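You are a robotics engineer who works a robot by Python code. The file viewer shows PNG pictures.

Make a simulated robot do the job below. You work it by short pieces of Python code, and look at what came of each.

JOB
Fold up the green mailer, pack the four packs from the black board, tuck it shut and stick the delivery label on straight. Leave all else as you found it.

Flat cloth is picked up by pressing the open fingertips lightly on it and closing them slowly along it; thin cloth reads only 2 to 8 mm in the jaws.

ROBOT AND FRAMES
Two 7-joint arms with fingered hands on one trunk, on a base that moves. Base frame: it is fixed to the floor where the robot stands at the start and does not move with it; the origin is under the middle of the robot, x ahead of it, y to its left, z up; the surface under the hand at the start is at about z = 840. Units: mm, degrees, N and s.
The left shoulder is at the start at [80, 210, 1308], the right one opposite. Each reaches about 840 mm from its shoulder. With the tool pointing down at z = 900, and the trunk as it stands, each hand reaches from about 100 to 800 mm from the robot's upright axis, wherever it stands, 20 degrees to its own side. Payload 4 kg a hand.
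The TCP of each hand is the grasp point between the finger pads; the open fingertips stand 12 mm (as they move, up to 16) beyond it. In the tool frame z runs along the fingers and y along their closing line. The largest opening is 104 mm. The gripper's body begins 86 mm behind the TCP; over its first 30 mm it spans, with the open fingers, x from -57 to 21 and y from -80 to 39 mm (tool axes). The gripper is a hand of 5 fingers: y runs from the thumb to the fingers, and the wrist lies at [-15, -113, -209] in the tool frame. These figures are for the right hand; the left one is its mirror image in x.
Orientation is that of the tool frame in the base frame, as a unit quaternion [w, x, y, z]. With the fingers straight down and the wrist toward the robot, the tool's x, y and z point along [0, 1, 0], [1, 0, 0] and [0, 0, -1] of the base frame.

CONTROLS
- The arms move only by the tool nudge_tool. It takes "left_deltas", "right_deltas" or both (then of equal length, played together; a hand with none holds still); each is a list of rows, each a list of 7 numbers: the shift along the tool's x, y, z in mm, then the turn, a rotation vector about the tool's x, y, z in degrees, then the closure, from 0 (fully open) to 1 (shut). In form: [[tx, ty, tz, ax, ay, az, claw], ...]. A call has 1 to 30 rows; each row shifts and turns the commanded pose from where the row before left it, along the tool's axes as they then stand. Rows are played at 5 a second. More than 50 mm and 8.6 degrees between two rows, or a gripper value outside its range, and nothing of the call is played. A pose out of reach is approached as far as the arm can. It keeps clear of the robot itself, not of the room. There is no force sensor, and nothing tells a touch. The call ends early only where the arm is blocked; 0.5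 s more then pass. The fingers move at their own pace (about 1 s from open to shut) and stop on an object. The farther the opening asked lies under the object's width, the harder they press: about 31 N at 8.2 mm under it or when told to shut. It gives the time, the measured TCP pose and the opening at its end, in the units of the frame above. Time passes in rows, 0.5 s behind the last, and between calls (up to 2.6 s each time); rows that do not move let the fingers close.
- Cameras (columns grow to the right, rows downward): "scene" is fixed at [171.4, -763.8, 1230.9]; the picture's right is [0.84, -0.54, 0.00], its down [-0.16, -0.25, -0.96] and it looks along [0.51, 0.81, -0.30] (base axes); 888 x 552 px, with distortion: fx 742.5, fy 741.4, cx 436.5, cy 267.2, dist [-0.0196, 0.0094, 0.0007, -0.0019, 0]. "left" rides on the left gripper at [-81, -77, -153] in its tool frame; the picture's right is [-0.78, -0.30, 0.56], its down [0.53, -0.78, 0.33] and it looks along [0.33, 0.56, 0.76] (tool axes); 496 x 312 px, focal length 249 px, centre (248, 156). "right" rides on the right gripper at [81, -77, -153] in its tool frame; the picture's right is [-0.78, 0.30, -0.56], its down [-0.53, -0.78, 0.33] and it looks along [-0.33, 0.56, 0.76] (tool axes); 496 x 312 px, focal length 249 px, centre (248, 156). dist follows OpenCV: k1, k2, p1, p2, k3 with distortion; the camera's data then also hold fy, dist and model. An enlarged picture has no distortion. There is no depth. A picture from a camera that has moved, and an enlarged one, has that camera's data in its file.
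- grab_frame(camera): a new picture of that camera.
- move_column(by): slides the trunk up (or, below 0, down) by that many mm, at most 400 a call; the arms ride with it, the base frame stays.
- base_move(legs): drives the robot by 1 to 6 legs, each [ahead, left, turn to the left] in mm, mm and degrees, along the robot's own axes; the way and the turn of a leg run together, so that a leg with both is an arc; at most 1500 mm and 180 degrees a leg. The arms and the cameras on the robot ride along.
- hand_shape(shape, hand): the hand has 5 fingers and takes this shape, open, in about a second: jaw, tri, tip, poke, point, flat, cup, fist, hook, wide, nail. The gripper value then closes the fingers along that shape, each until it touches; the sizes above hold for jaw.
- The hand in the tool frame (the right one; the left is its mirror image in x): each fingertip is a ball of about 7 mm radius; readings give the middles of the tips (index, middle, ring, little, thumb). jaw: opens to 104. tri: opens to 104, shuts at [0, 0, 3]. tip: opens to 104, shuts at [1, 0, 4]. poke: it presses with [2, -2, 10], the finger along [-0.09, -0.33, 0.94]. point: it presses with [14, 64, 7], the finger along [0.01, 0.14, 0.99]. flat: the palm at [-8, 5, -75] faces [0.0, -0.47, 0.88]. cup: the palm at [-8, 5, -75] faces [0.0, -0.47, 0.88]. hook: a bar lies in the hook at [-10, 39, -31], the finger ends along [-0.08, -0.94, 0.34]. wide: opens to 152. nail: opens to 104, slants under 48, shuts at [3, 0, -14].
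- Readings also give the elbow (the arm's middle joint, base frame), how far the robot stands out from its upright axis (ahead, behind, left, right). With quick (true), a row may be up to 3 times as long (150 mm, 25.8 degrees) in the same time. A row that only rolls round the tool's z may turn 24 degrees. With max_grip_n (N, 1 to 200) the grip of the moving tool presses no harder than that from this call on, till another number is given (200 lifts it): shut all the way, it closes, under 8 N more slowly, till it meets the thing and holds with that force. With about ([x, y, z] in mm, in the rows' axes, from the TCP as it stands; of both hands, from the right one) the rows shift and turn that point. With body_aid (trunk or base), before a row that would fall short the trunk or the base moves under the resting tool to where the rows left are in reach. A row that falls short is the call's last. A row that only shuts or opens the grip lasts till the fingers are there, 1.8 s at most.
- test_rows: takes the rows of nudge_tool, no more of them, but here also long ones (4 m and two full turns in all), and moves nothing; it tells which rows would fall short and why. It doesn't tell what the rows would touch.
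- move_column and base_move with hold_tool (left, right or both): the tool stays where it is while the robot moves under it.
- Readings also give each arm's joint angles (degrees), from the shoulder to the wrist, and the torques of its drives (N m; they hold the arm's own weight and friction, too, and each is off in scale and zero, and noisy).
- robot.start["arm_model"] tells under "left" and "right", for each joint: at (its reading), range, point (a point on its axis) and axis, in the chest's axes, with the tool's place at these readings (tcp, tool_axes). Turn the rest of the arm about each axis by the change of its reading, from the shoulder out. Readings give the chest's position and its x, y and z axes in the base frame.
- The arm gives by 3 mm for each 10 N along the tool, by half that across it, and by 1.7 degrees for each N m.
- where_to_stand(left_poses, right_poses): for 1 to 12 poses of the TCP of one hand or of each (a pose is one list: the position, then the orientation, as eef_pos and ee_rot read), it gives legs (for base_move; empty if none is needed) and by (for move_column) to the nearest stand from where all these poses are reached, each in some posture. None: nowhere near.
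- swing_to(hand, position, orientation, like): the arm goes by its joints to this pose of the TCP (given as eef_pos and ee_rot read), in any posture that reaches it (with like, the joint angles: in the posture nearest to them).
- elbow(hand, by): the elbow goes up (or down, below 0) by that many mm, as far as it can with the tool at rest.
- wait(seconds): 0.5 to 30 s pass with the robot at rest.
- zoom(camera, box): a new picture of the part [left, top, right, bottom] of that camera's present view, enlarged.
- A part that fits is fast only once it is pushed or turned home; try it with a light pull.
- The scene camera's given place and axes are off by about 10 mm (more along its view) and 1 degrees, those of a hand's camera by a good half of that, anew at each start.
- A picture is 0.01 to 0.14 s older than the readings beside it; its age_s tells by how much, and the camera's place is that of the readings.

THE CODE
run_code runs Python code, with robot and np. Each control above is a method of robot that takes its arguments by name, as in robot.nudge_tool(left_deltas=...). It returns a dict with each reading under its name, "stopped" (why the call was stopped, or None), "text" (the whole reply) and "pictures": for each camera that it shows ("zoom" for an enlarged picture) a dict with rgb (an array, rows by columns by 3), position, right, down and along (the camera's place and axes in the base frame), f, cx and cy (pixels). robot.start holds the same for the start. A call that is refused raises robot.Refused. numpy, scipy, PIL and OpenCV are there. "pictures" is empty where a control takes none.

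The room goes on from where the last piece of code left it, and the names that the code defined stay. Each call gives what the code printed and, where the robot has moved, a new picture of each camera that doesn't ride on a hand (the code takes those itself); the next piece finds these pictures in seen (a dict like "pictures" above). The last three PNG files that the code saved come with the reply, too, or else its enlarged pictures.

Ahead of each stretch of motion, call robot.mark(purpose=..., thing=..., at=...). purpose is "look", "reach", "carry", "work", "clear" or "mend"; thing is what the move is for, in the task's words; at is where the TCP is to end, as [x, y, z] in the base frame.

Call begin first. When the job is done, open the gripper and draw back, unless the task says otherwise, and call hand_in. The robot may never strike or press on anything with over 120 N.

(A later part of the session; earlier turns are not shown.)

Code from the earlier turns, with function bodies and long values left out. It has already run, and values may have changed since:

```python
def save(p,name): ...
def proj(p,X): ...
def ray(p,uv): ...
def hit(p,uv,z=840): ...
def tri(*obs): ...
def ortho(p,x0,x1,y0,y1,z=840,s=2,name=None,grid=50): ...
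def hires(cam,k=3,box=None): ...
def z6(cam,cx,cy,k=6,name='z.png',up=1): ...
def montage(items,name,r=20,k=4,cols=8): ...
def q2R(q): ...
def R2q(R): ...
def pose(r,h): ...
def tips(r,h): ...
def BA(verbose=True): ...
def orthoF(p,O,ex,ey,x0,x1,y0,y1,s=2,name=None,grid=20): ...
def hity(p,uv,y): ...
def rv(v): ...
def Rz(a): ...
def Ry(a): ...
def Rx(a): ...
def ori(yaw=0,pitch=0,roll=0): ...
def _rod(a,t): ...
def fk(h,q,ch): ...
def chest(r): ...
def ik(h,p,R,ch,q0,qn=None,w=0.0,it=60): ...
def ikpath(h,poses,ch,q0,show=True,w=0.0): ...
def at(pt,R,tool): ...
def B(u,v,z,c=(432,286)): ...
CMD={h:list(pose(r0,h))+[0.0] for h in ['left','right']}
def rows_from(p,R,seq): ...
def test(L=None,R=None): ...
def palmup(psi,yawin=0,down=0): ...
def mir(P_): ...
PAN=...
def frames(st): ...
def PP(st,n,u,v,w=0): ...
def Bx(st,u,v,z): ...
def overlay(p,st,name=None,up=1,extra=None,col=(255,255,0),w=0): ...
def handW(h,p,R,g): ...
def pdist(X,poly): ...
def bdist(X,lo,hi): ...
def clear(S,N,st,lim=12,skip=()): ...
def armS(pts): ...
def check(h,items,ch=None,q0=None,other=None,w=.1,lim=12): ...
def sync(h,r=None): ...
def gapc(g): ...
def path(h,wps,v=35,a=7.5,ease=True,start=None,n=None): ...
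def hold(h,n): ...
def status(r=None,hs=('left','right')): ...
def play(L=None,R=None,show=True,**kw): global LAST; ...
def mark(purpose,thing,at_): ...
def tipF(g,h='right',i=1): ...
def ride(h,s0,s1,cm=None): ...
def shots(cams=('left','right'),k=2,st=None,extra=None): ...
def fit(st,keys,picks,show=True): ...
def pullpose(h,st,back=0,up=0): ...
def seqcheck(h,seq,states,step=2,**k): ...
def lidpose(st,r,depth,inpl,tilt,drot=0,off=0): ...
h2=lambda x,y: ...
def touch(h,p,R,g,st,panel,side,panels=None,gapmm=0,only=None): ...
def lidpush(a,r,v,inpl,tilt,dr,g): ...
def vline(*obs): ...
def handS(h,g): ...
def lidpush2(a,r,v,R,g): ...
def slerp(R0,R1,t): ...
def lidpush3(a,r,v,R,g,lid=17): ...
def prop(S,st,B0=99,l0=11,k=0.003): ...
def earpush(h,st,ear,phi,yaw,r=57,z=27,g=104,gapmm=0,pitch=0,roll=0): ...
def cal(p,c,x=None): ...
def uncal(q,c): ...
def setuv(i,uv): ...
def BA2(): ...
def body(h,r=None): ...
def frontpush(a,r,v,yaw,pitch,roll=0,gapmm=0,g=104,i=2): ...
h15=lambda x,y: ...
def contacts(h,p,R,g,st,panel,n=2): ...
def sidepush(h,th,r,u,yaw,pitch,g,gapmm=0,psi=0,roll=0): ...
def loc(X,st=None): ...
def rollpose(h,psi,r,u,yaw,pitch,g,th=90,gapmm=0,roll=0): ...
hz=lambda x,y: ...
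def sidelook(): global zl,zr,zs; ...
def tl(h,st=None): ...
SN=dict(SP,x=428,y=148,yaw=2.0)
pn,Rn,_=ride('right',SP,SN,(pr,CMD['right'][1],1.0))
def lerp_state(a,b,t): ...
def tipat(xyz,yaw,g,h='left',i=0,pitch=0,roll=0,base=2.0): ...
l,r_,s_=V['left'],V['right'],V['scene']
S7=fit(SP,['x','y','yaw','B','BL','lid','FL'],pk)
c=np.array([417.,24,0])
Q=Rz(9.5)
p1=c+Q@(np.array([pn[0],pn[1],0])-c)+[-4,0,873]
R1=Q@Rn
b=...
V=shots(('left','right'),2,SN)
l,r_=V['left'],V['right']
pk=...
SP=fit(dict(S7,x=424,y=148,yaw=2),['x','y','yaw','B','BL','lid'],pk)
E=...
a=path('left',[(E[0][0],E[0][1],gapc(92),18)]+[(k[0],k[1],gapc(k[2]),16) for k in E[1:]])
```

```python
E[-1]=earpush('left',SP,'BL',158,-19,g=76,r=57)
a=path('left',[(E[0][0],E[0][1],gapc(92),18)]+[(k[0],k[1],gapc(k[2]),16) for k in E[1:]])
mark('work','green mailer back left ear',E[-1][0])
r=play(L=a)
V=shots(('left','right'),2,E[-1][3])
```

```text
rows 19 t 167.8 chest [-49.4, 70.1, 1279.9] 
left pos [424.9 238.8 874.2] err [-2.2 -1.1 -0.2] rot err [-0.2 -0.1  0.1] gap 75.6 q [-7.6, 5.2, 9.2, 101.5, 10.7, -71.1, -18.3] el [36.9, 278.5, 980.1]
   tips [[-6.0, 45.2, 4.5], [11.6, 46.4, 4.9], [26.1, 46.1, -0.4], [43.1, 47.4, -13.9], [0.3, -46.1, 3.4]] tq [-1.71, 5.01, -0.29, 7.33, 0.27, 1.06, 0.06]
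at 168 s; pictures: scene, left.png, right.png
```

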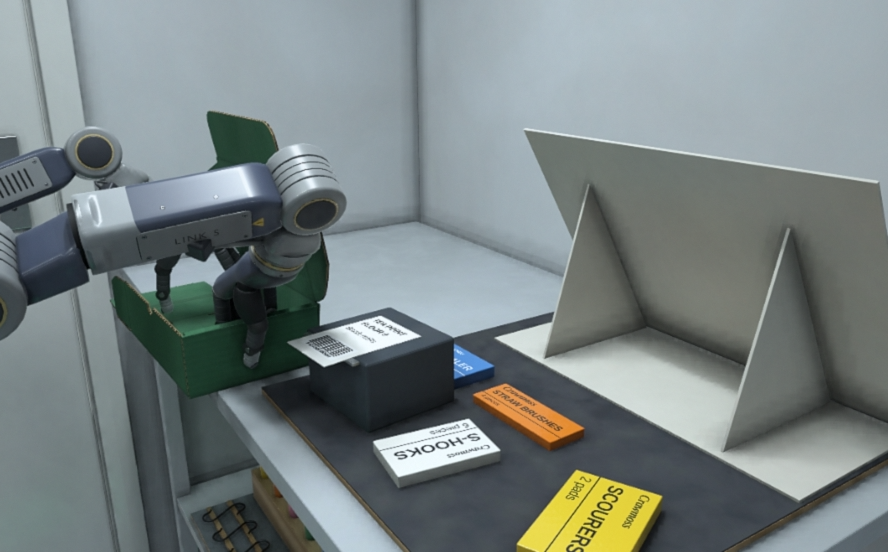

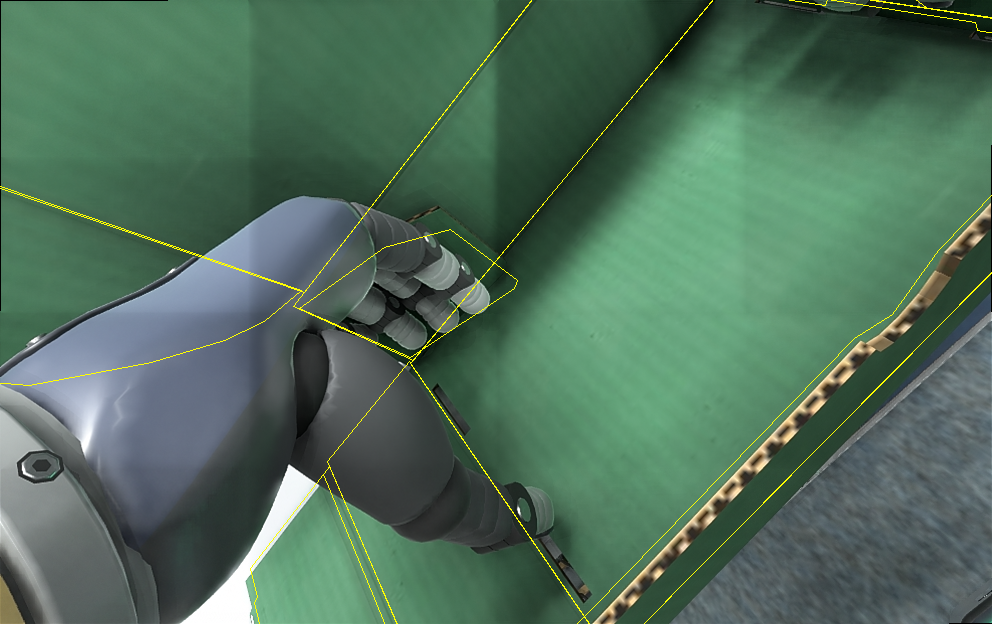

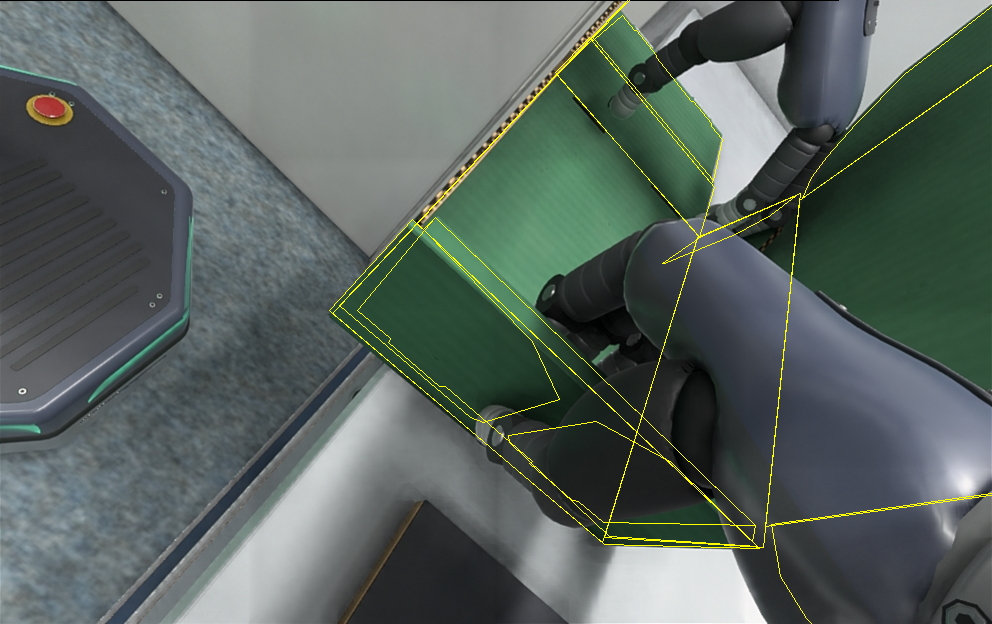

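```python
l,r_=V['left'],V['right']
s_=fit(dict(SP,BL=165),['x','y','yaw','BL','F'],[('base',(-58,114.7),l,(591,594)),('base',(-58,119),l,(585,603)),('base',(25.5,114.7),l,(470,428)),('base',(58,114.7),l,(437,383)),('base',(-25.5,-114.7),l,(972,40)),('base',(58,-114.7),l,(759,4)),('BL',(133.5,194.5),l,(440,206)),('F',(-152,11),l,(867,342)),('F',(-152,-11),l,(945,255)),('Ro',(-80.5,-123,-1.5),r_,(330,313))])
SP.update({k:s_[k] for k in ['x','y','yaw','F']});RB=Rz(SP['yaw']);SP['BL']=92
E2=[earpush('left',SP,'BL',ph_,-y,g=g_,r=57,z=zz) for ph_,y,g_,zz in [(140,26,76,27),(115,34,76,27),(88,38,76,28),(68,38,78,30)]]
EF=[earpush('left',SP,'FL',0,-44,r=27,z=20,gapmm=9,g=96)]+[earpush('left',SP,'FL',ph_,-y,r=rr,z=zz,roll=-ro,g=g_) for ph_,y,rr,zz,ro,g_ in [(6,44,27,20,0,96),(30,43,30,21,0,96),(55,40,44,25,-2,100),(80,37,52,30,-4,104),(105,37,51,32,-6,104),(125,42,52,32,-5,104),(143,52,56,30,-2,104),(160,62,58,27,0,104)]]
def tb(u,v,z,yaw,g,h='left',i=0,pitch=0,roll=0):
    R=RB@ori(yaw,pitch,roll);return at(Bx(SP,u,v,z),R,tipF(g,h,i)),R,gapc(g)
Lw=[(k[0],k[1],gapc(k[2]),17) for k in E2]+[tb(-20,195,28,-42,82)+(28,),tb(-72,214,26,-43,88)+(28,),tb(-128,203,24,-43,94)+(26,),(EF[0][0]+RB@[-5,8,0],EF[0][1],gapc(96),22)]
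a=path('left',Lw);print(len(a))
seqcheck('left',a,dict(SP,BL=170),step=1,w=.01,lim=14);
for k in EF: print(k[3]['FL'],contacts('left',*k,'FL'))
o=check('left',[(f"E{k[3]['FL']}",*k) for k in EF],w=.01,other=body('right'))
```

```text
{'x': 419.84, 'y': 148.84, 'yaw': 3.13, 'BL': 173.09, 'F': 89.6} res mm [0.2 0.7 0.6 0.6 1.9 2.5 0.9 1.5 0.6 2.6]
18
0        [  4   6  -1 101  13 -72 -21]  el [ 38 281 980] wr [ 319  293 1084] ['B:lit_tip 7', 'BL:lit_tip 7', 'lid:ring 8', 'WL:ring 11'] 
1        [  8   5  -3 102  17 -73 -27]  el [ 34 281 980] wr [ 314  308 1084] ['B:lit_tip 14', 'BL:lit_tip 14'] 
2        [ 11   5  -2 102  21 -76 -35]  el [ 34 281 980] wr [ 312  329 1085] [] 
3        [ 14   6   0 101  25 -80 -43]  el [ 39 282 980] wr [ 312  351 1085] [] 
4        [ 16   8   2  99  28 -82 -49]  el [ 48 285 980] wr [ 316  372 1086] [] 
5        [ 18   9   3  97  30 -85 -53]  el [ 57 288 981] wr [ 319  390 1086] [] 
6        [ 19  11   4  95  30 -86 -55]  el [ 67 292 982] wr [ 324  405 1088] [] 
7        [ 21  12   5  94  31 -88 -58]  el [ 71 294 983] wr [ 322  422 1087] [] 
8        [ 24  11   7  95  33 -91 -64]  el [ 63 292 982] wr [ 303  442 1085] [] 
9        [ 27   9  10  97  34 -94 -69]  el [ 53 288 981] wr [ 279  459 1082] [] 
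10       [ 29   7  12  99  35 -97 -73]  el [ 44 283 980] wr [ 256  471 1081] ['handle:fore 24'] 
11       [  31    4   15  102   36 -100  -77]  el [ 34 277 980] wr [ 231  480 1081] ['FL:idx 14', 'handle:fore 15'] 
12       [  31    1   17  105   38 -101  -79]  el [ 18 266 980] wr [ 205  479 1080] ['FL:idx 14', 'handle:fore 16'] 
13       [  32   -4   20  109   39 -102  -82]  el [ -2 253 982] wr [ 177  474 1079] ['handle:fore 21'] 
14       [  31   -7   21  111   40 -102  -82]  el [-16 245 985] wr [ 165  466 1078] ['handle:fore 29'] 
15       [ 29 -11  20 113  41 -99 -80]  el [-33 238 989] wr [ 162  449 1076] [] 
16       [ 27 -14  18 115  41 -96 -78]  el [-50 233 993] wr [ 161  432 1075] [] 
17       [ 25 -15  17 116  41 -94 -77]  el [-58 232 996] wr [ 161  422 1074] [] 
0 [('lit_tip', [-120.0, 181.0, -18.0], np.float64(9.0)), ('lit', [-125.0, 183.0, -20.0], np.float64(10.5))]
6 [('lit_tip', [-120.0, 185.0, -9.0], np.float64(-0.0)), ('lit', [-125.0, 187.0, -11.0], np.float64(1.7))]
30 [('lit_tip', [-121.0, 197.0, -8.0], np.float64(-0.0)), ('lit', [-126.0, 198.0, -11.0], np.float64(2.6))]
55 [('idx_tip', [-104.0, 164.0, -9.0], np.float64(-0.0)), ('idx', [-111.0, 163.0, -10.0], np.float64(0.9))]
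80 [('idx_tip', [-109.0, 172.0, -9.0], np.float64(-0.0)), ('idx', [-116.0, 170.0, -10.0], np.float64(0.7))]
105 [('idx', [-147.0, 161.0, -10.0], np.float64(-0.0)), ('idx', [-140.0, 163.0, -10.0], np.float64(0.4))]
125 [('idx', [-147.0, 162.0, -10.0], np.float64(0.0)), ('idx', [-140.0, 164.0, -11.0], np.float64(0.8))]
143 [('idx', [-145.0, 167.0, -10.0], np.float64(0.0)), ('idx', [-138.0, 169.0, -11.0], np.float64(0.6))]
160 [('idx', [-150.0, 167.0, -10.0], np.float64(-0.0)), ('idx', [-150.0, 167.0, -10.0], np.float64(-0.0))]
E0       [ 19 -16  20 116  42 -92 -74]  el [-66 240 997] wr [ 167  415 1074] ['FL:lit_tip 9'] other upper-fore 240
E6       [ 22 -12  17 114  40 -93 -74]  el [-46 243 991] wr [ 182  419 1074] ['FL:lit_tip -0'] other upper-fore 233
E30      [ 23  -6  14 110  37 -93 -71]  el [-17 255 984] wr [ 214  424 1075] ['FL:lit_tip -0', 'Lo:mid_tip 12'] other upper-fore 230
E55      [ 21  -4  11 109  34 -88 -65]  el [ -6 262 982] wr [ 235  412 1080] ['FL:idx_tip -0'] other idx-idx 228
E80      [ 19  -4   7 111  30 -83 -58]  el [-11 263 982] wr [ 243  386 1086] ['FL:idx_tip -0'] other idx-ring 210
E105     [ 16  -7   4 113  27 -79 -54]  el [-23 264 984] wr [ 242  359 1088] ['FL:idx -0'] other idx-ring 189
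E125     [ 15  -5   4 111  29 -82 -57]  el [-15 267 983] wr [ 252  358 1088] ['FL:idx 0', 'BL:ring_tip 8'] other idx-ring 174
E143     [ 16   0   4 106  33 -90 -64]  el [ 11 273 980] wr [ 276  368 1085] ['FL:idx 0', 'BL:lit_tip 1'] other idx-idx 159
E160     [ 16   4   3 102  36 -96 -71]  el [ 30 279 979] wr [ 297  374 1081] ['FL:idx -0'] other idx-idx 149
at 168 s; pictures: none, as the robot has not moved
```

```python
EF[0]=earpush('left',SP,'FL',0,-42,r=28,z=20,gapmm=9,g=96,roll=2)
Lw=[(k[0],k[1],gapc(k[2]),17) for k in E2]+[tb(-20,193,28,-36,82,roll=4)+(28,),tb(-72,214,26,-34,88,roll=7)+(28,),tb(-128,203,24,-36,94,roll=6)+(26,),(EF[0][0]+RB@[-6,8,0],EF[0][1],gapc(96),22)]
a=path('left',Lw);print(len(a))
o=seqcheck('left',a[6:],dict(SP,BL=92),step=1,w=.01,lim=16);
```

```text
17
0        [ 17  12   8  95  30 -87 -56]  el [ 71 290 983] wr [ 326  410 1088] [] 
1        [ 21  11   7  96  31 -87 -59]  el [ 63 290 982] wr [ 312  422 1087] [] 
2        [ 23   6   8 101  31 -87 -62]  el [ 39 281 980] wr [ 278  430 1084] [] 
3        [ 25   1  11 105  32 -87 -66]  el [ 17 270 980] wr [ 247  435 1083] [] 
4        [ 26  -4  14 109  33 -87 -69]  el [ -4 259 982] wr [ 216  438 1082] [] 
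5        [ 27  -8  16 112  36 -87 -72]  el [-23 247 986] wr [ 188  439 1081] ['FL:idx 8'] 
6        [ 28 -13  19 116  39 -88 -76]  el [-45 234 992] wr [ 158  437 1080] [] 
7        [ 28 -17  21 117  41 -89 -78]  el [-59 225 998] wr [ 140  435 1079] [] 
8        [ 27 -17  20 118  41 -89 -78]  el [-64 225 999] wr [ 143  428 1078] [] 
9        [ 25 -18  18 118  41 -90 -77]  el [ -69  226 1001] wr [ 149  419 1076] [] 
10       [ 25 -18  17 118  41 -90 -76]  el [ -71  228 1001] wr [ 153  414 1074] []
at 168 s; pictures: none, as the robot has not moved
```

```python
Lw=[(k[0],k[1],gapc(k[2]),17) for k in E2]+[tb(-20,195,28,-36,82,roll=4)+(28,),tb(-74,219,26,-35,88,roll=6)+(28,),tb(-130,205,24,-37,94,roll=5)+(26,),(EF[0][0]+RB@[-6,8,0],EF[0][1],gapc(96),22)]
a=path('left',Lw)
t=robot.test_rows(left_deltas=rows_from(CMD['left'][0],CMD['left'][1],a));print(t['text'][:200])
if 'every row' in t['text']:
    mark('reach','green mailer front left ear',a[-1][0])
    r=play(L=a)
    V=shots(('left','right'),2,SP)
```

```text
every row is in reach
left fingertips at the last pose, as now bent (base frame): [[267.0, 302.0, 861.0], [278.0, 315.0, 861.0], [288.0, 327.0, 866.0], [299.0, 338.0, 880.0], [200.0, 364.0, 862.0]]
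rows 18 t 172.4 chest [-49.7, 70.2, 1279.9] 
left pos [233.5 334.8 863.4] err [-3.1 -1.5 -1.5] rot err [0.2 0.3 0.2] gap 95.8 q [16.2, -20.4, 23.2, 118.7, 43.1, -87.8, -73.7] el [-84.0, 234.8, 1006.7]
   tips [[-5.7, 55.0, 3.6], [11.9, 55.4, 4.2], [27.9, 54.8, 0.7], [42.7, 53.4, -17.3], [0.1, -54.9, 3.1]] tq [-0.8, -0.03, 0.64, 6.43, 0.77, 0.18, -0.01]
at 172 s; pictures: scene, left.png, right.png
```

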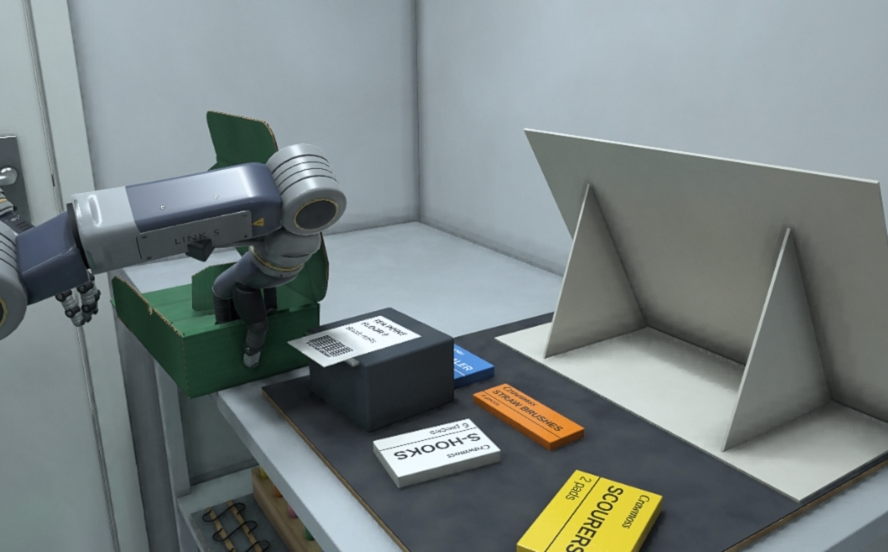

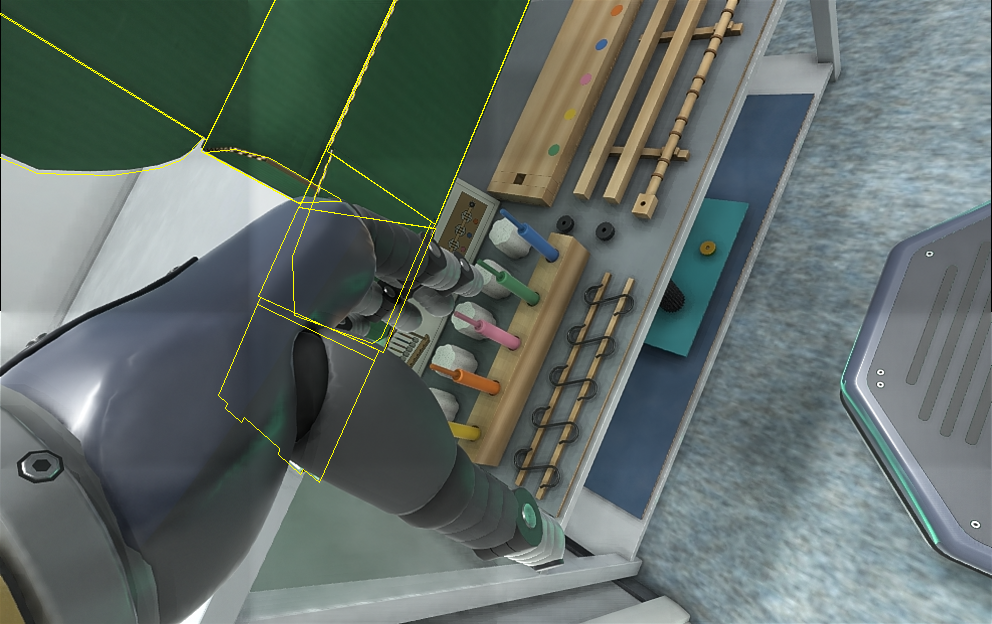

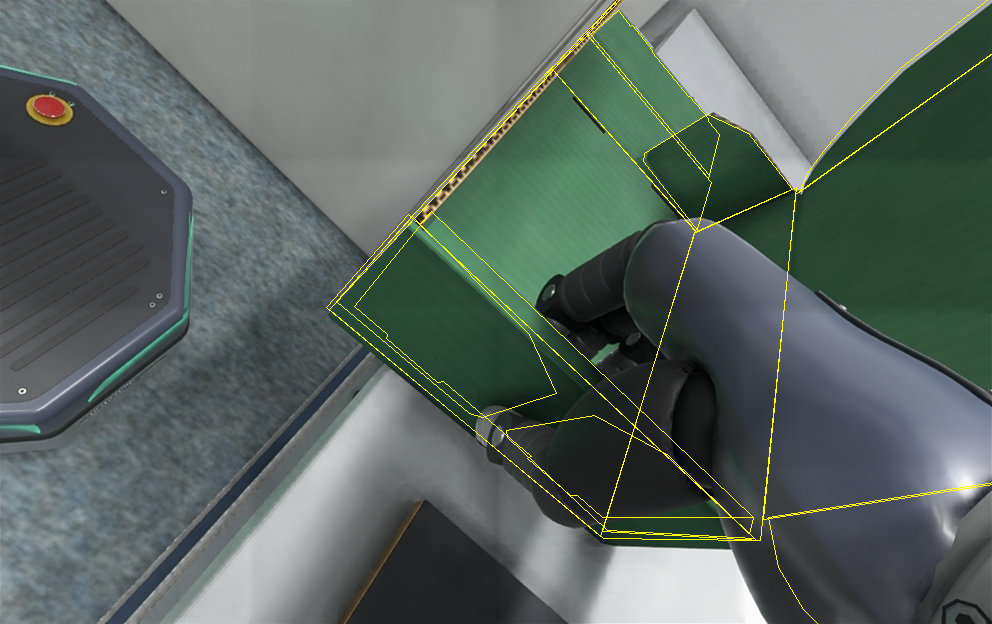

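```python
SP.update(x=420.8,y=148.4,yaw=2.9,BL=90);RB=Rz(SP['yaw'])
for ph_ in [105,125,135,143,152,160]:
    out=[]
    for y in [30,38,46,54,62]:
        k=earpush('left',SP,'FL',ph_,-y,r=52,z=30,roll=4,g=104)
        out.append((y,contacts('left',*k,'BL',1)[0][2],contacts('left',*k,'FL',1)[0][:2],contacts('left',*k,'F',1)[0][2]))
    print(ph_,*[f'\n   {o}' for o in out])
```

```text
105 
   (30, np.float64(19.1), ('idx', [-145.0, 162.0, -10.0]), np.float64(27.1)) 
   (38, np.float64(15.9), ('idx', [-145.0, 162.0, -10.0]), np.float64(27.7)) 
   (46, np.float64(11.1), ('idx_tip', [-109.0, 172.0, -9.0]), np.float64(29.0)) 
   (54, np.float64(6.5), ('idx_tip', [-109.0, 172.0, -9.0]), np.float64(30.8)) 
   (62, np.float64(1.9), ('idx_tip', [-109.0, 172.0, -9.0]), np.float64(32.5))
125 
   (30, np.float64(12.8), ('idx', [-145.0, 163.0, -10.0]), np.float64(24.9)) 
   (38, np.float64(8.7), ('idx', [-145.0, 163.0, -10.0]), np.float64(25.1)) 
   (46, np.float64(5.5), ('idx', [-145.0, 162.0, -10.0]), np.float64(25.6)) 
   (54, np.float64(-0.7), ('idx', [-145.0, 162.0, -10.0]), np.float64(26.3)) 
   (62, np.float64(-7.2), ('idx_tip', [-109.0, 172.0, -9.0]), np.float64(27.3))
135 
   (30, np.float64(14.0), ('idx', [-145.0, 164.0, -10.0]), np.float64(22.3)) 
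   (38, np.float64(9.8), ('idx', [-145.0, 163.0, -10.0]), np.float64(22.4)) 
   (46, np.float64(3.6), ('idx', [-145.0, 163.0, -10.0]), np.float64(22.8)) 
   (54, np.float64(-0.9), ('idx', [-145.0, 162.0, -10.0]), np.float64(23.2)) 
   (62, np.float64(-1.7), ('idx', [-145.0, 162.0, -10.0]), np.float64(23.7))
143 
   (30, np.float64(16.1), ('idx', [-145.0, 165.0, -10.0]), np.float64(19.7)) 
   (38, np.float64(10.4), ('idx', [-145.0, 164.0, -10.0]), np.float64(19.7)) 
   (46, np.float64(5.8), ('idx', [-145.0, 163.0, -10.0]), np.float64(19.7)) 
   (54, np.float64(2.9), ('idx', [-145.0, 163.0, -10.0]), np.float64(20.0)) 
   (62, np.float64(3.9), ('idx', [-145.0, 162.0, -10.0]), np.float64(20.4))
152 
   (30, np.float64(19.2), ('idx', [-145.0, 166.0, -10.0]), np.float64(15.5)) 
   (38, np.float64(14.4), ('idx', [-145.0, 165.0, -10.0]), np.float64(15.4)) 
   (46, np.float64(10.6), ('idx', [-145.0, 164.0, -10.0]), np.float64(15.4)) 
   (54, np.float64(9.4), ('idx', [-145.0, 163.0, -10.0]), np.float64(15.6)) 
   (62, np.float64(10.7), ('idx', [-145.0, 163.0, -10.0]), np.float64(16.0))
160 
   (30, np.float64(23.9), ('idx', [-145.0, 167.0, -10.0]), np.float64(11.0)) 
   (38, np.float64(19.4), ('idx', [-145.0, 166.0, -10.0]), np.float64(11.0)) 
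   (46, np.float64(16.3), ('idx', [-145.0, 165.0, -10.0]), np.float64(11.1)) 
   (54, np.float64(15.7), ('idx', [-145.0, 164.0, -10.0]), np.float64(11.3)) 
   (62, np.float64(17.0), ('idx', [-145.0, 163.0, -10.0]), np.float64(11.6))
at 172 s; pictures: none, as the robot has not moved
```

```python
EF=[earpush('left',SP,'FL',ph_,-y,r=rr,z=zz,roll=ro,g=g_) for ph_,y,rr,zz,ro,g_ in [(6,42,27,21,1,96),(30,41,30,23,1,96),(55,39,44,26,2,98),(80,36,52,30,4,100),(105,35,52,31,4,102),(125,35,52,30,4,104),(143,37,54,29,3,104),(160,41,56,28,2,104)]]
a=path('left',[(k[0],k[1],gapc(k[2]),16) for k in EF]);print(len(a))
o=check('left',[(f"E{k[3]['FL']}",*k) for k in EF],w=.01,other=body('right'),lim=9)
mark('work','green mailer front left ear',EF[-1][0])
r=play(L=a)
V=shots(('left','right'),2,EF[-1][3])
```

```text
13
E6       [ 21 -14  17 115  39 -90 -72]  el [-54 242 993] wr [ 179  413 1075] ['FL:lit_tip 0'] other upper-fore 236
E30      [ 22  -7  14 111  37 -91 -69]  el [-24 254 985] wr [ 211  417 1078] ['FL:lit_tip -0'] other upper-fore 231
E55      [ 21  -4  10 109  34 -88 -64]  el [ -7 262 982] wr [ 236  409 1081] ['FL:idx_tip -0'] other idx-idx 227
E80      [ 18  -4   7 110  29 -83 -57]  el [-11 264 982] wr [ 245  383 1086] ['FL:idx_tip 0'] other idx-ring 208
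E105     [ 16  -6   4 112  27 -80 -52]  el [-19 265 984] wr [ 247  360 1087] ['FL:idx -0'] other idx-ring 187
E125     [ 14  -7   3 113  25 -78 -49]  el [-28 265 985] wr [ 244  345 1086] ['FL:idx -0'] other idx-ring 173
E143     [ 13  -8   2 113  26 -78 -49]  el [-30 266 985] wr [ 244  337 1084] ['FL:idx 0'] other idx-idx 161
E160     [ 12  -8   2 113  28 -80 -52]  el [-30 266 985] wr [ 245  336 1083] ['FL:idx -0'] other idx-idx 150
rows 13 t 175.4 chest [-51.5, 73.8, 1279.3] 
left pos [329.4 277.6 875.6] err [-0.5 17.5  2.2] rot err [-1.7 -1.5  3.9] gap 98.8 q [5.8, -9.3, 12.0, 113.9, 31.3, -78.5, -51.0] el [-36.6, 271.8, 987.4]
   tips [[0.1, 51.9, 3.5], [11.0, 60.6, 3.9], [27.4, 59.2, 0.1], [41.9, 53.3, -16.9], [0.3, -60.6, 0.8]] tq [-15.36, 1.72, -15.62, 3.66, 8.36, -1.84, -0.09]
at 177 s; pictures: scene, left.png, right.png
```

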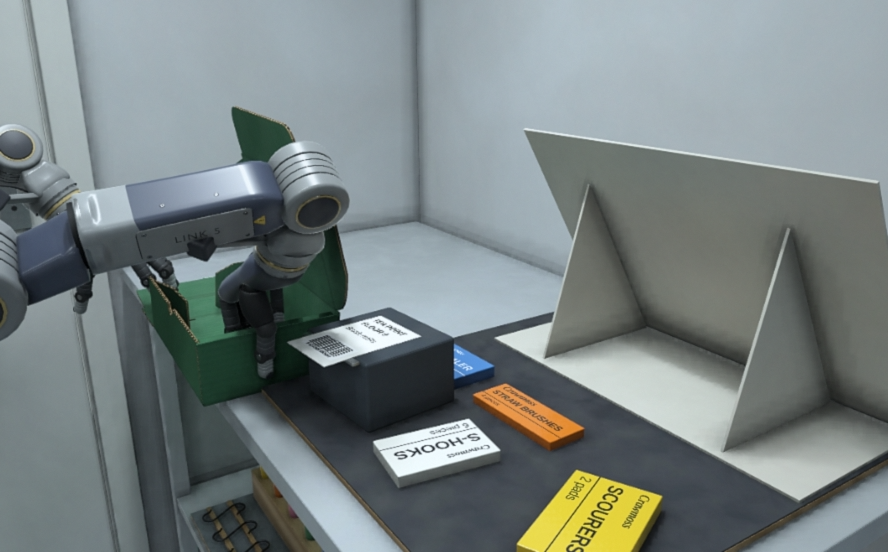

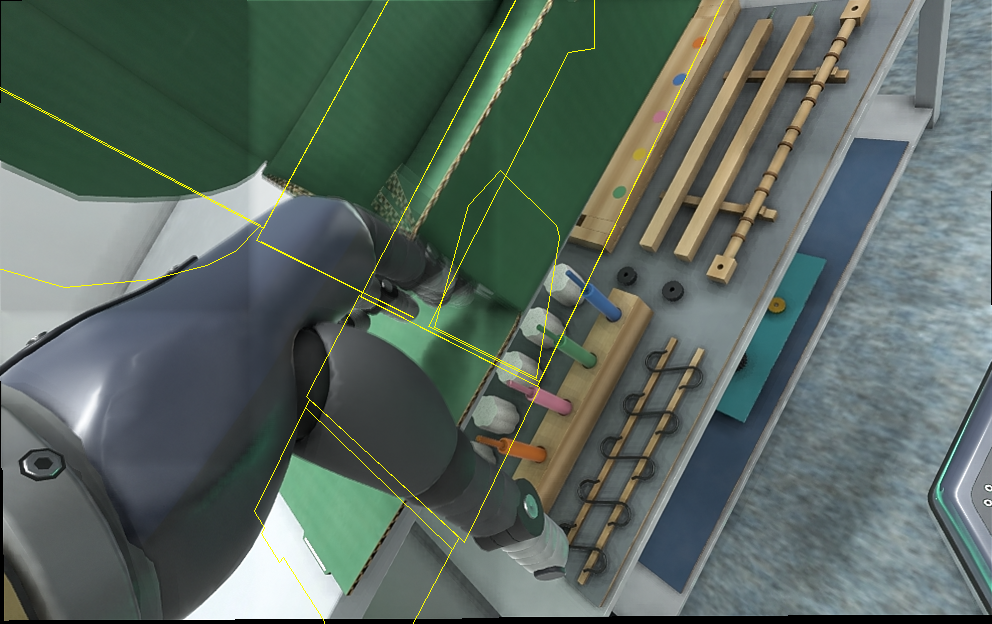

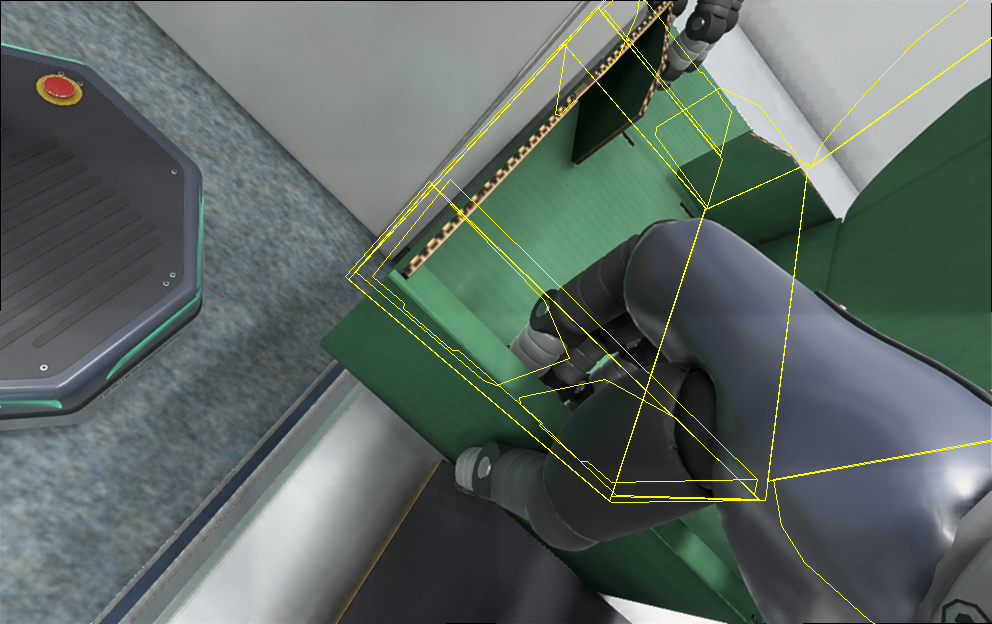

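```python
status(r,['right']);print(CMD['right'][0],CMD['left'][0])
l,r_=V['left'],V['right']
pk=[('Ro',(-80.5,-123,-1.5),r_,(320,343)),('Ro',(-80.5,-197,-1.5),r_,(392,271)),('B',(152,120.5),r_,(842,220)),('B',(152,120.5),l,(264,173)),('Li',(-73,273.6),l,(348,594)),('FL',(-133.5,194.5,0),r_,(575,163)),('BL',(133.5,194.5,0),r_,(752,132))]
S8=fit(dict(SP,x=440,y=120,yaw=-6,FL=160),['x','y','yaw','FL','BL'],pk)
tl('left',S8);tl('right',S8)
print([PP(S8,'Ro',u,-123,0).round(0) for u in (-80,80)])
overlay(r_,S8,'right.png',up=1)
```

```text
right pos [422.6  14.2 871.8] err [  3.4 -11.6   8.8] rot err [-1.4 -0.5 -1.1] gap 7.5 q [-31.6, 36.8, 43.1, 68.5, 10.5, -106.7, -102.7] el [166.1, -41.2, 1030.9]
   tips [[6.5, 0.5, -1.2], [-10.7, 2.5, -0.1], [-27.2, 5.3, -1.7], [-42.3, 8.3, -12.3], [1.6, -20.1, 3.2]] tq [-14.75, 8.59, -4.36, -5.12, 6.76, -1.08, 0.23]
[419.21273131  25.77233056 863.        ] [329.86956086 260.12242755 873.4488933 ]
{'x': 442.12, 'y': 114.46, 'yaw': -0.56, 'FL': 165.36, 'BL': 64.67} res mm [ 4.6  4.2 12.3  6.9 12.6 36.9  1.1]
left [[-70.9, 133.4, 32.6], [-57.6, 137.7, 32.9], [-49.9, 152.1, 37.1], [-47.6, 167.4, 54.2], [-164.5, 195.8, 30.9]]
right [[-25.0, -101.3, 31.5], [-8.6, -95.7, 30.4], [6.9, -89.4, 31.9], [20.9, -83.0, 42.5], [-15.8, -120.5, 27.6]]
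[array([361.,  -8., 842.]), array([521.,  -9., 842.])]
at 177 s; pictures: right.png
```

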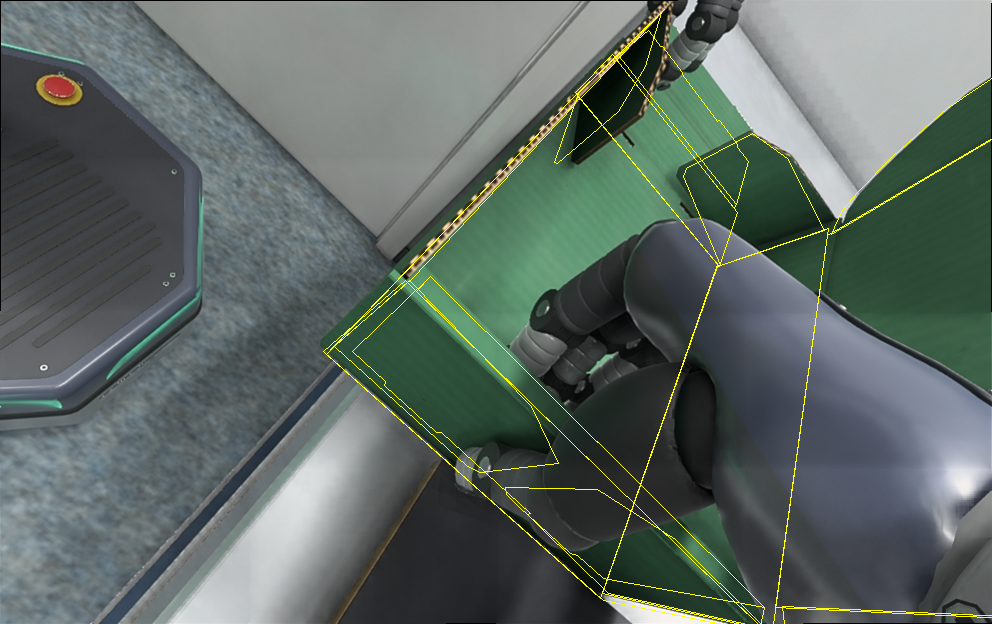

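```python
zs=cal(z6('scene',215,345,3.5,'z.png',1.5),'S')
zr=cal(z6('right',320,55,3.5,'z2.png',2),'R')
pk=[('Ro',(-80.5,-123,-1.5),r_,(320,343)),('Ro',(-80.5,-197,-1.5),r_,(392,271)),('B',(152,120.5),r_,(842,220)),('B',(152,120.5),l,(264,173)),('FL',(-86,194.5,0),r_,(575,163)),('FL',(-133.5,194.5,0),r_,(641,117)),('BL',(133.5,194.5,0),r_,(752,132)),('Ro',(-80.5,-123,-1.5),zs,(0,0))][:-1]
S8=fit(dict(SP,x=440,y=120,yaw=-6,FL=160),['x','y','yaw','FL','BL'],pk)
tl('left',S8);tl('right',S8)
print([PP(S8,'Ro',u,-123,0).round(0) for u in (-80,80)])
overlay(l,S8,'left.png',up=1)
```

```text
{'x': 441.62, 'y': 119.01, 'yaw': -1.53, 'FL': 157.98, 'BL': 68.41} res mm [ 2.9  4.8 10.9  5.8  3.9  3.2  1.1]
left [[-72.5, 127.6, 32.6], [-59.3, 132.1, 32.9], [-51.8, 146.7, 37.1], [-49.8, 162.1, 54.2], [-167.2, 188.5, 30.9]]
right [[-22.7, -106.3, 31.5], [-6.4, -100.4, 30.4], [9.0, -93.9, 31.9], [22.9, -87.2, 42.5], [-13.1, -125.3, 27.6]]
[array([358.,  -2., 842.]), array([518.,  -6., 842.])]
at 177 s; pictures: z.png, z2.png, left.png
```

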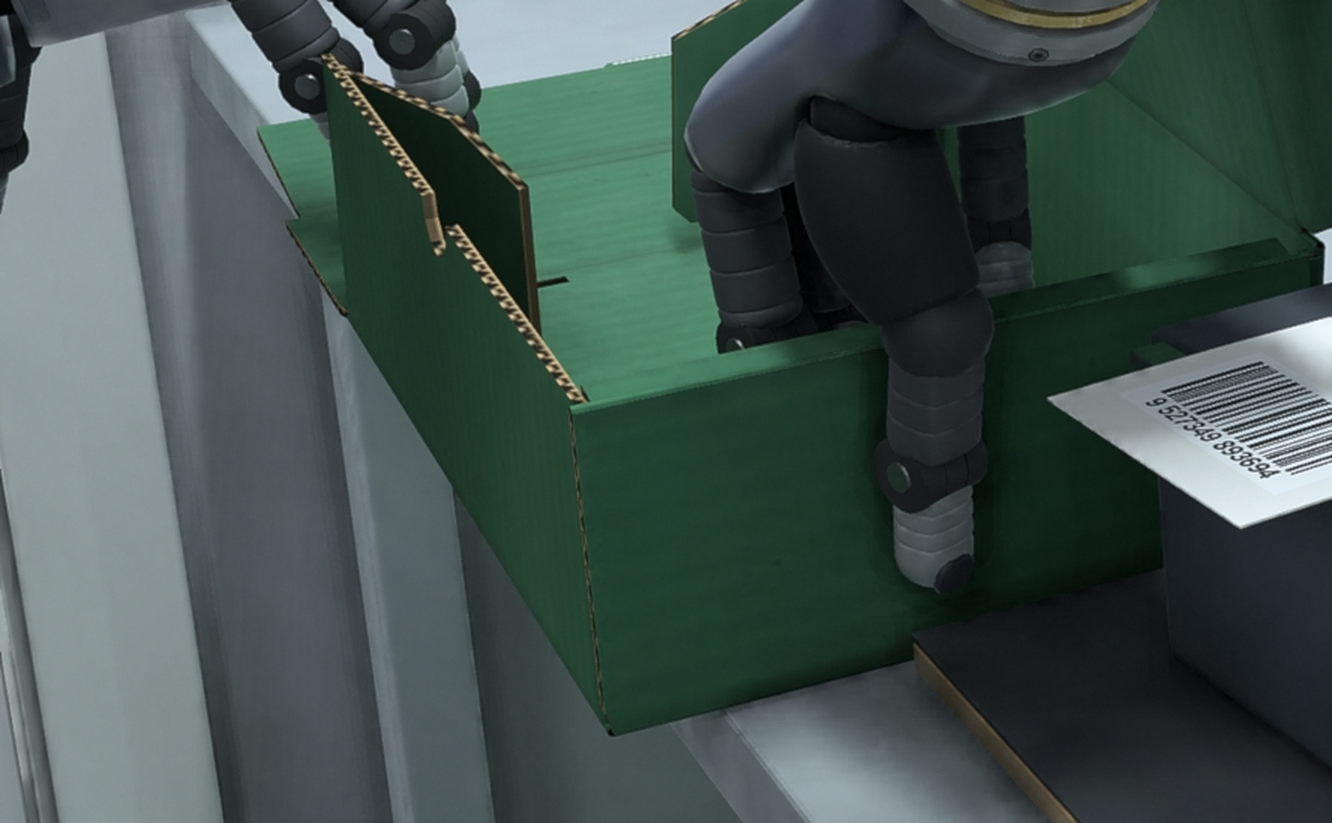

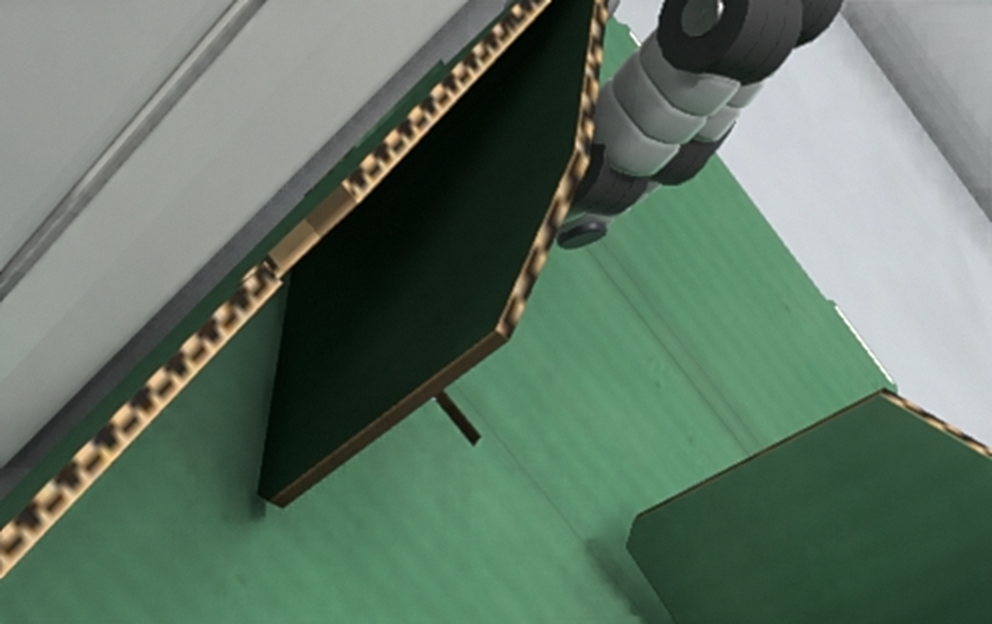

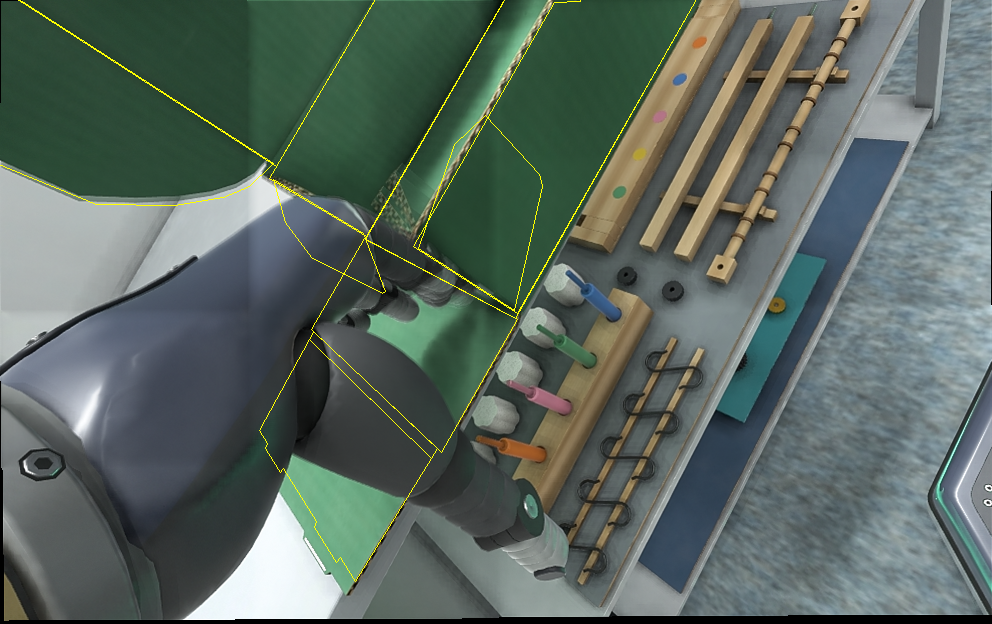

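```python
pL=np.array([326,338,875.])
mark('mend','green mailer front left ear',pL)
a=path('left',[(np.array([330,285,874.]),CMD['left'][1],0,14),(pL,CMD['left'][1],0,16)],ease=False)
Q=Rz(2.5);c=np.array([413.,26,0]);p2=c+Q@(np.array([p1[0],p1[1],0])-c)+[0,0,873.5];R2=Q@R1
b=hold('right',1)+path('right',[(p1+[0,0,0.5],R1,1.0)],n=3,ease=False)
b+=path('right',[(p2,R2,1.0)],start=b[-1],n=3,ease=False)+[(p2+[0,0,-6],R2,1.0),(p2+[0,0,-12],R2,1.0)]
r=play(L=a,R=b)
V=shots(('left','right'),2,dict(SP,FL=80));zs=cal(z6('scene',200,330,3,'z.png',1.5),'S')
```

```text
rows 9 t 179.5 chest [-49.9, 70.1, 1278.0] 
left pos [325.9 335.9 875.2] err [-0.1 -2.1  0.2] rot err [ 0.   0.1 -0.1] gap 99.4 q [11.5, -2.7, 19.9, 109.0, 34.4, -89.9, -64.9] el [0.3, 265.9, 980.5]
   tips [[-5.5, 58.3, 3.8], [11.5, 58.5, 4.6], [27.4, 59.2, 0.1], [42.7, 56.1, -17.7], [-0.1, -59.4, 0.4]] tq [-0.81, 3.21, -0.2, 6.23, 0.67, 0.43, 0.14]
right pos [417.7  27.1 870.4] err [-1.5  1.1  8.9] rot err [ 0.2 -0.1 -0.2] gap 7.6 q [-31.7, 37.4, 41.9, 66.7, 12.2, -107.4, -104.0] el [167.4, -41.0, 1031.3]
   tips [[7.0, 8.6, 2.8], [-11.3, 6.5, 1.2], [-26.8, 5.8, -0.9], [-42.1, 8.4, -12.4], [1.6, -11.1, 2.2]] tq [0.07, 4.14, -1.19, -0.04, -0.57, 1.06, -0.27]
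at 180 s; pictures: scene, left.png, right.png, z.png
```

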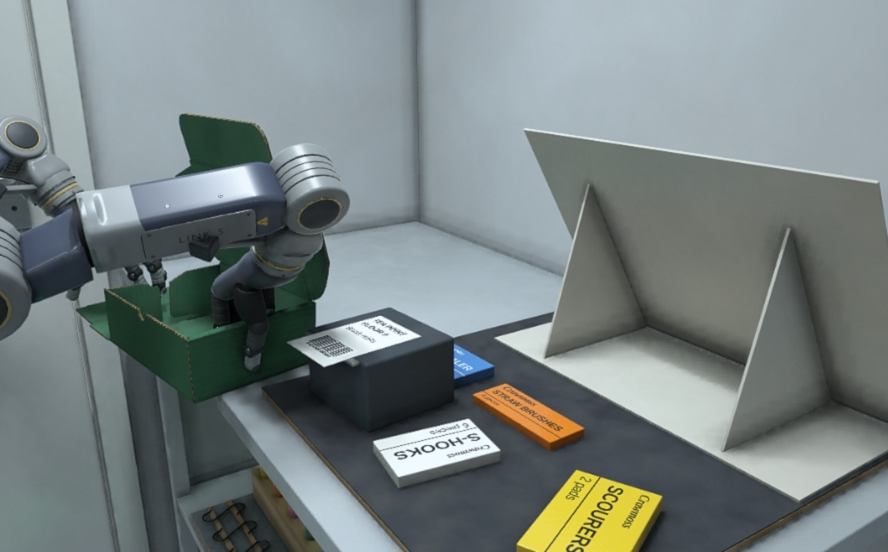

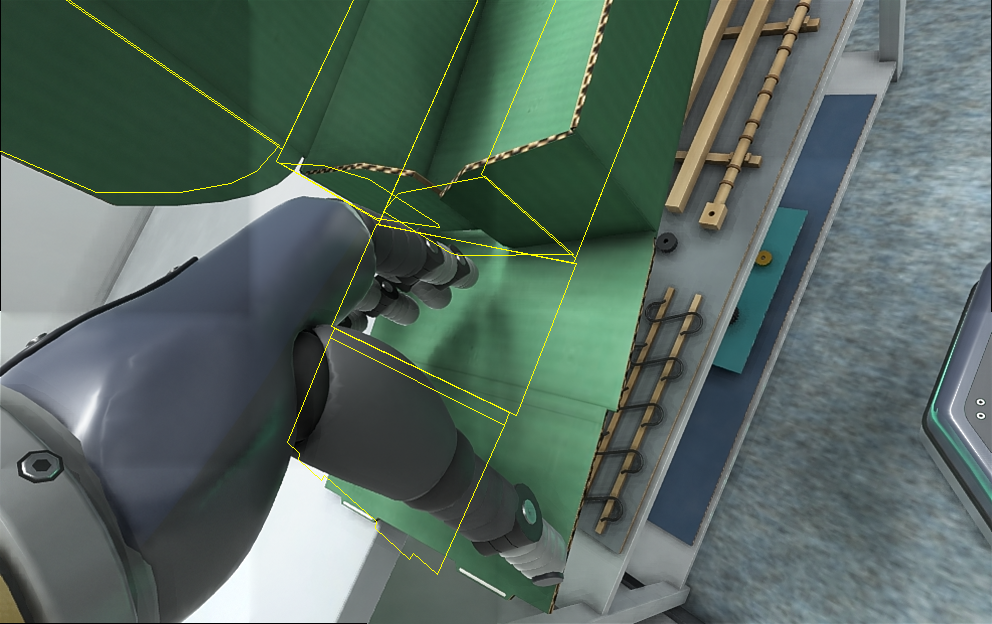

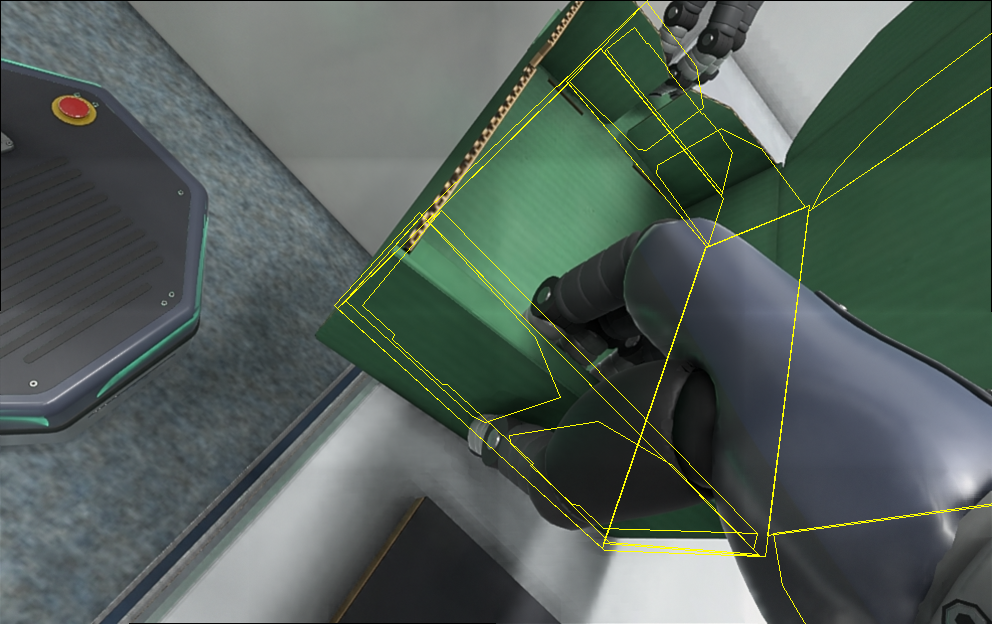

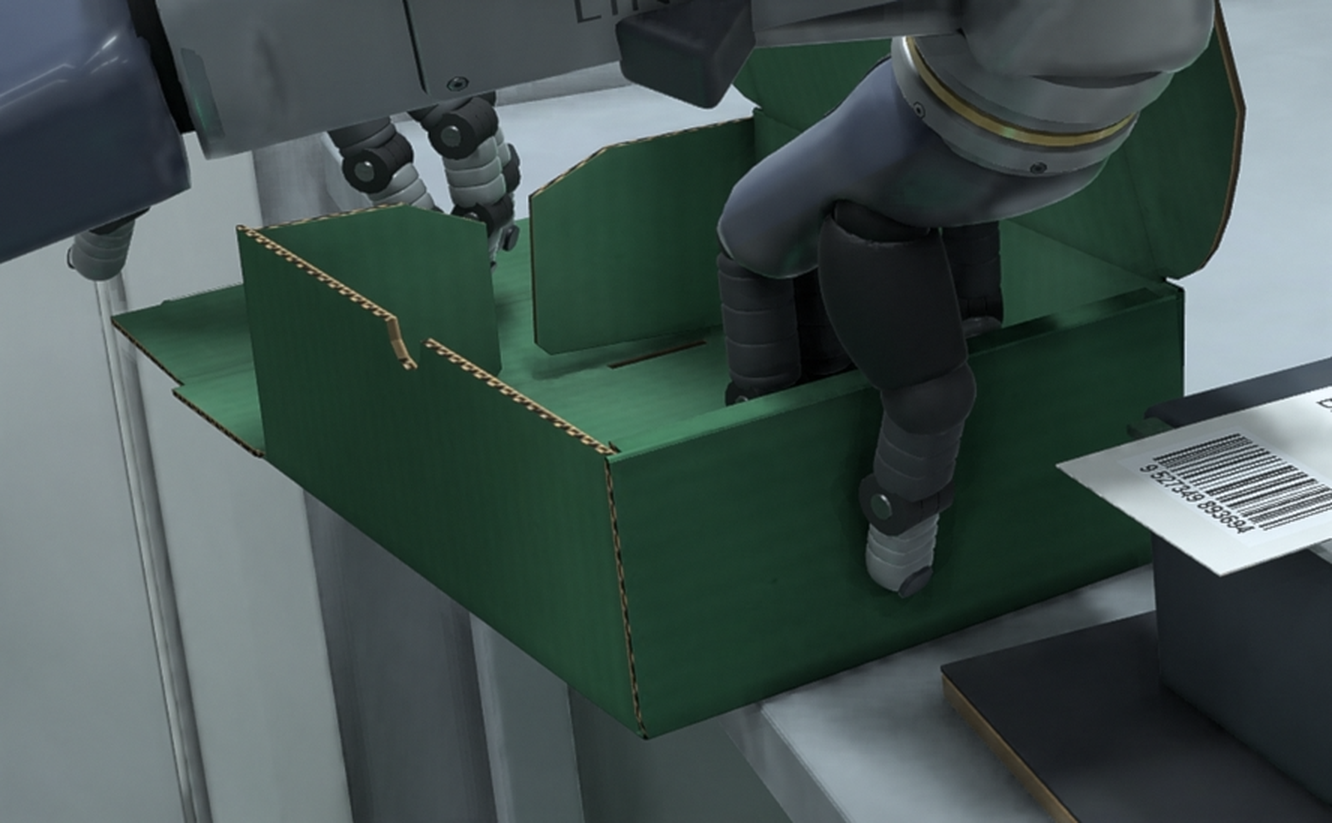

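```python
l,r_=V['left'],V['right']
pk=[('Ro',(-80.5,-123,-1.5),r_,(315,333)),('Ro',(-80.5,-197,-1.5),r_,(394,250)),('Ro',(-80.5,-123,-1.5),zs,h15(645,738)),('Ro',(-80.5,-197,-1.5),zs,h15(609,461)),('base',(25.5,114.7),zs,h15(610,367)),('base',(58,114.7),zs,h15(707,345)),('Li',(-73,273.6),zs,h15(113,318)),('Lo',(-80.5,197),zs,h15(175,390)),
('Lo',(-80.5,197),l,(611,411)),('Li',(-73,273.6),l,(552,612)),('F',(-152,120.5,0),l,(573,131)),('F',(-152,120.5,0),zs,h15(241,229)),
('FL',(-146.5,170,0),l,(466,168)),('FL',(-133.5,194.5,0),l,(443,191)),('FL',(-133.5,194.5,0),zs,h15(487,222)),('BL',(133.5,194.5,0),zs,h15(532,197)),('BL',(146.5,170,0),zs,h15(609,147)),('BL',(146.5,170,0),l,(360,165)),('B',(152,120.5),l,(301,168))]
S8=fit(dict(SP,x=405,y=140,yaw=10,FL=85),['x','y','yaw','FL','BL','F','B','Lo'],pk)
tl('left',S8);tl('right',S8)
print(PP(S8,'Li',-76,240,0))
overlay(l,S8,'left.png',up=1);overlay(r_,S8,'right.png',up=1)
```

```text
{'x': 404.95, 'y': 142.86, 'yaw': 10.91, 'FL': 85.28, 'BL': 89.41, 'F': 90.46, 'B': 84.99, 'Lo': 0.25} res mm [2.4 1.  1.  0.5 1.7 0.6 1.3 1.  1.  2.2 0.4 1.2 1.1 1.  1.7 1.1 0.5 0.9
 3.2]
left [[-6.9, 157.0, 29.6], [6.0, 168.0, 29.4], [18.4, 177.7, 34.5], [27.5, 189.7, 52.8], [-80.1, 249.3, 33.4]]
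right [[-17.0, -108.0, 26.1], [1.4, -108.8, 27.8], [16.9, -108.4, 29.9], [32.0, -104.7, 41.4], [-10.2, -127.3, 26.7]]
[284.89982021 364.13679438 842.01050719]
at 180 s; pictures: left.png, right.png
```

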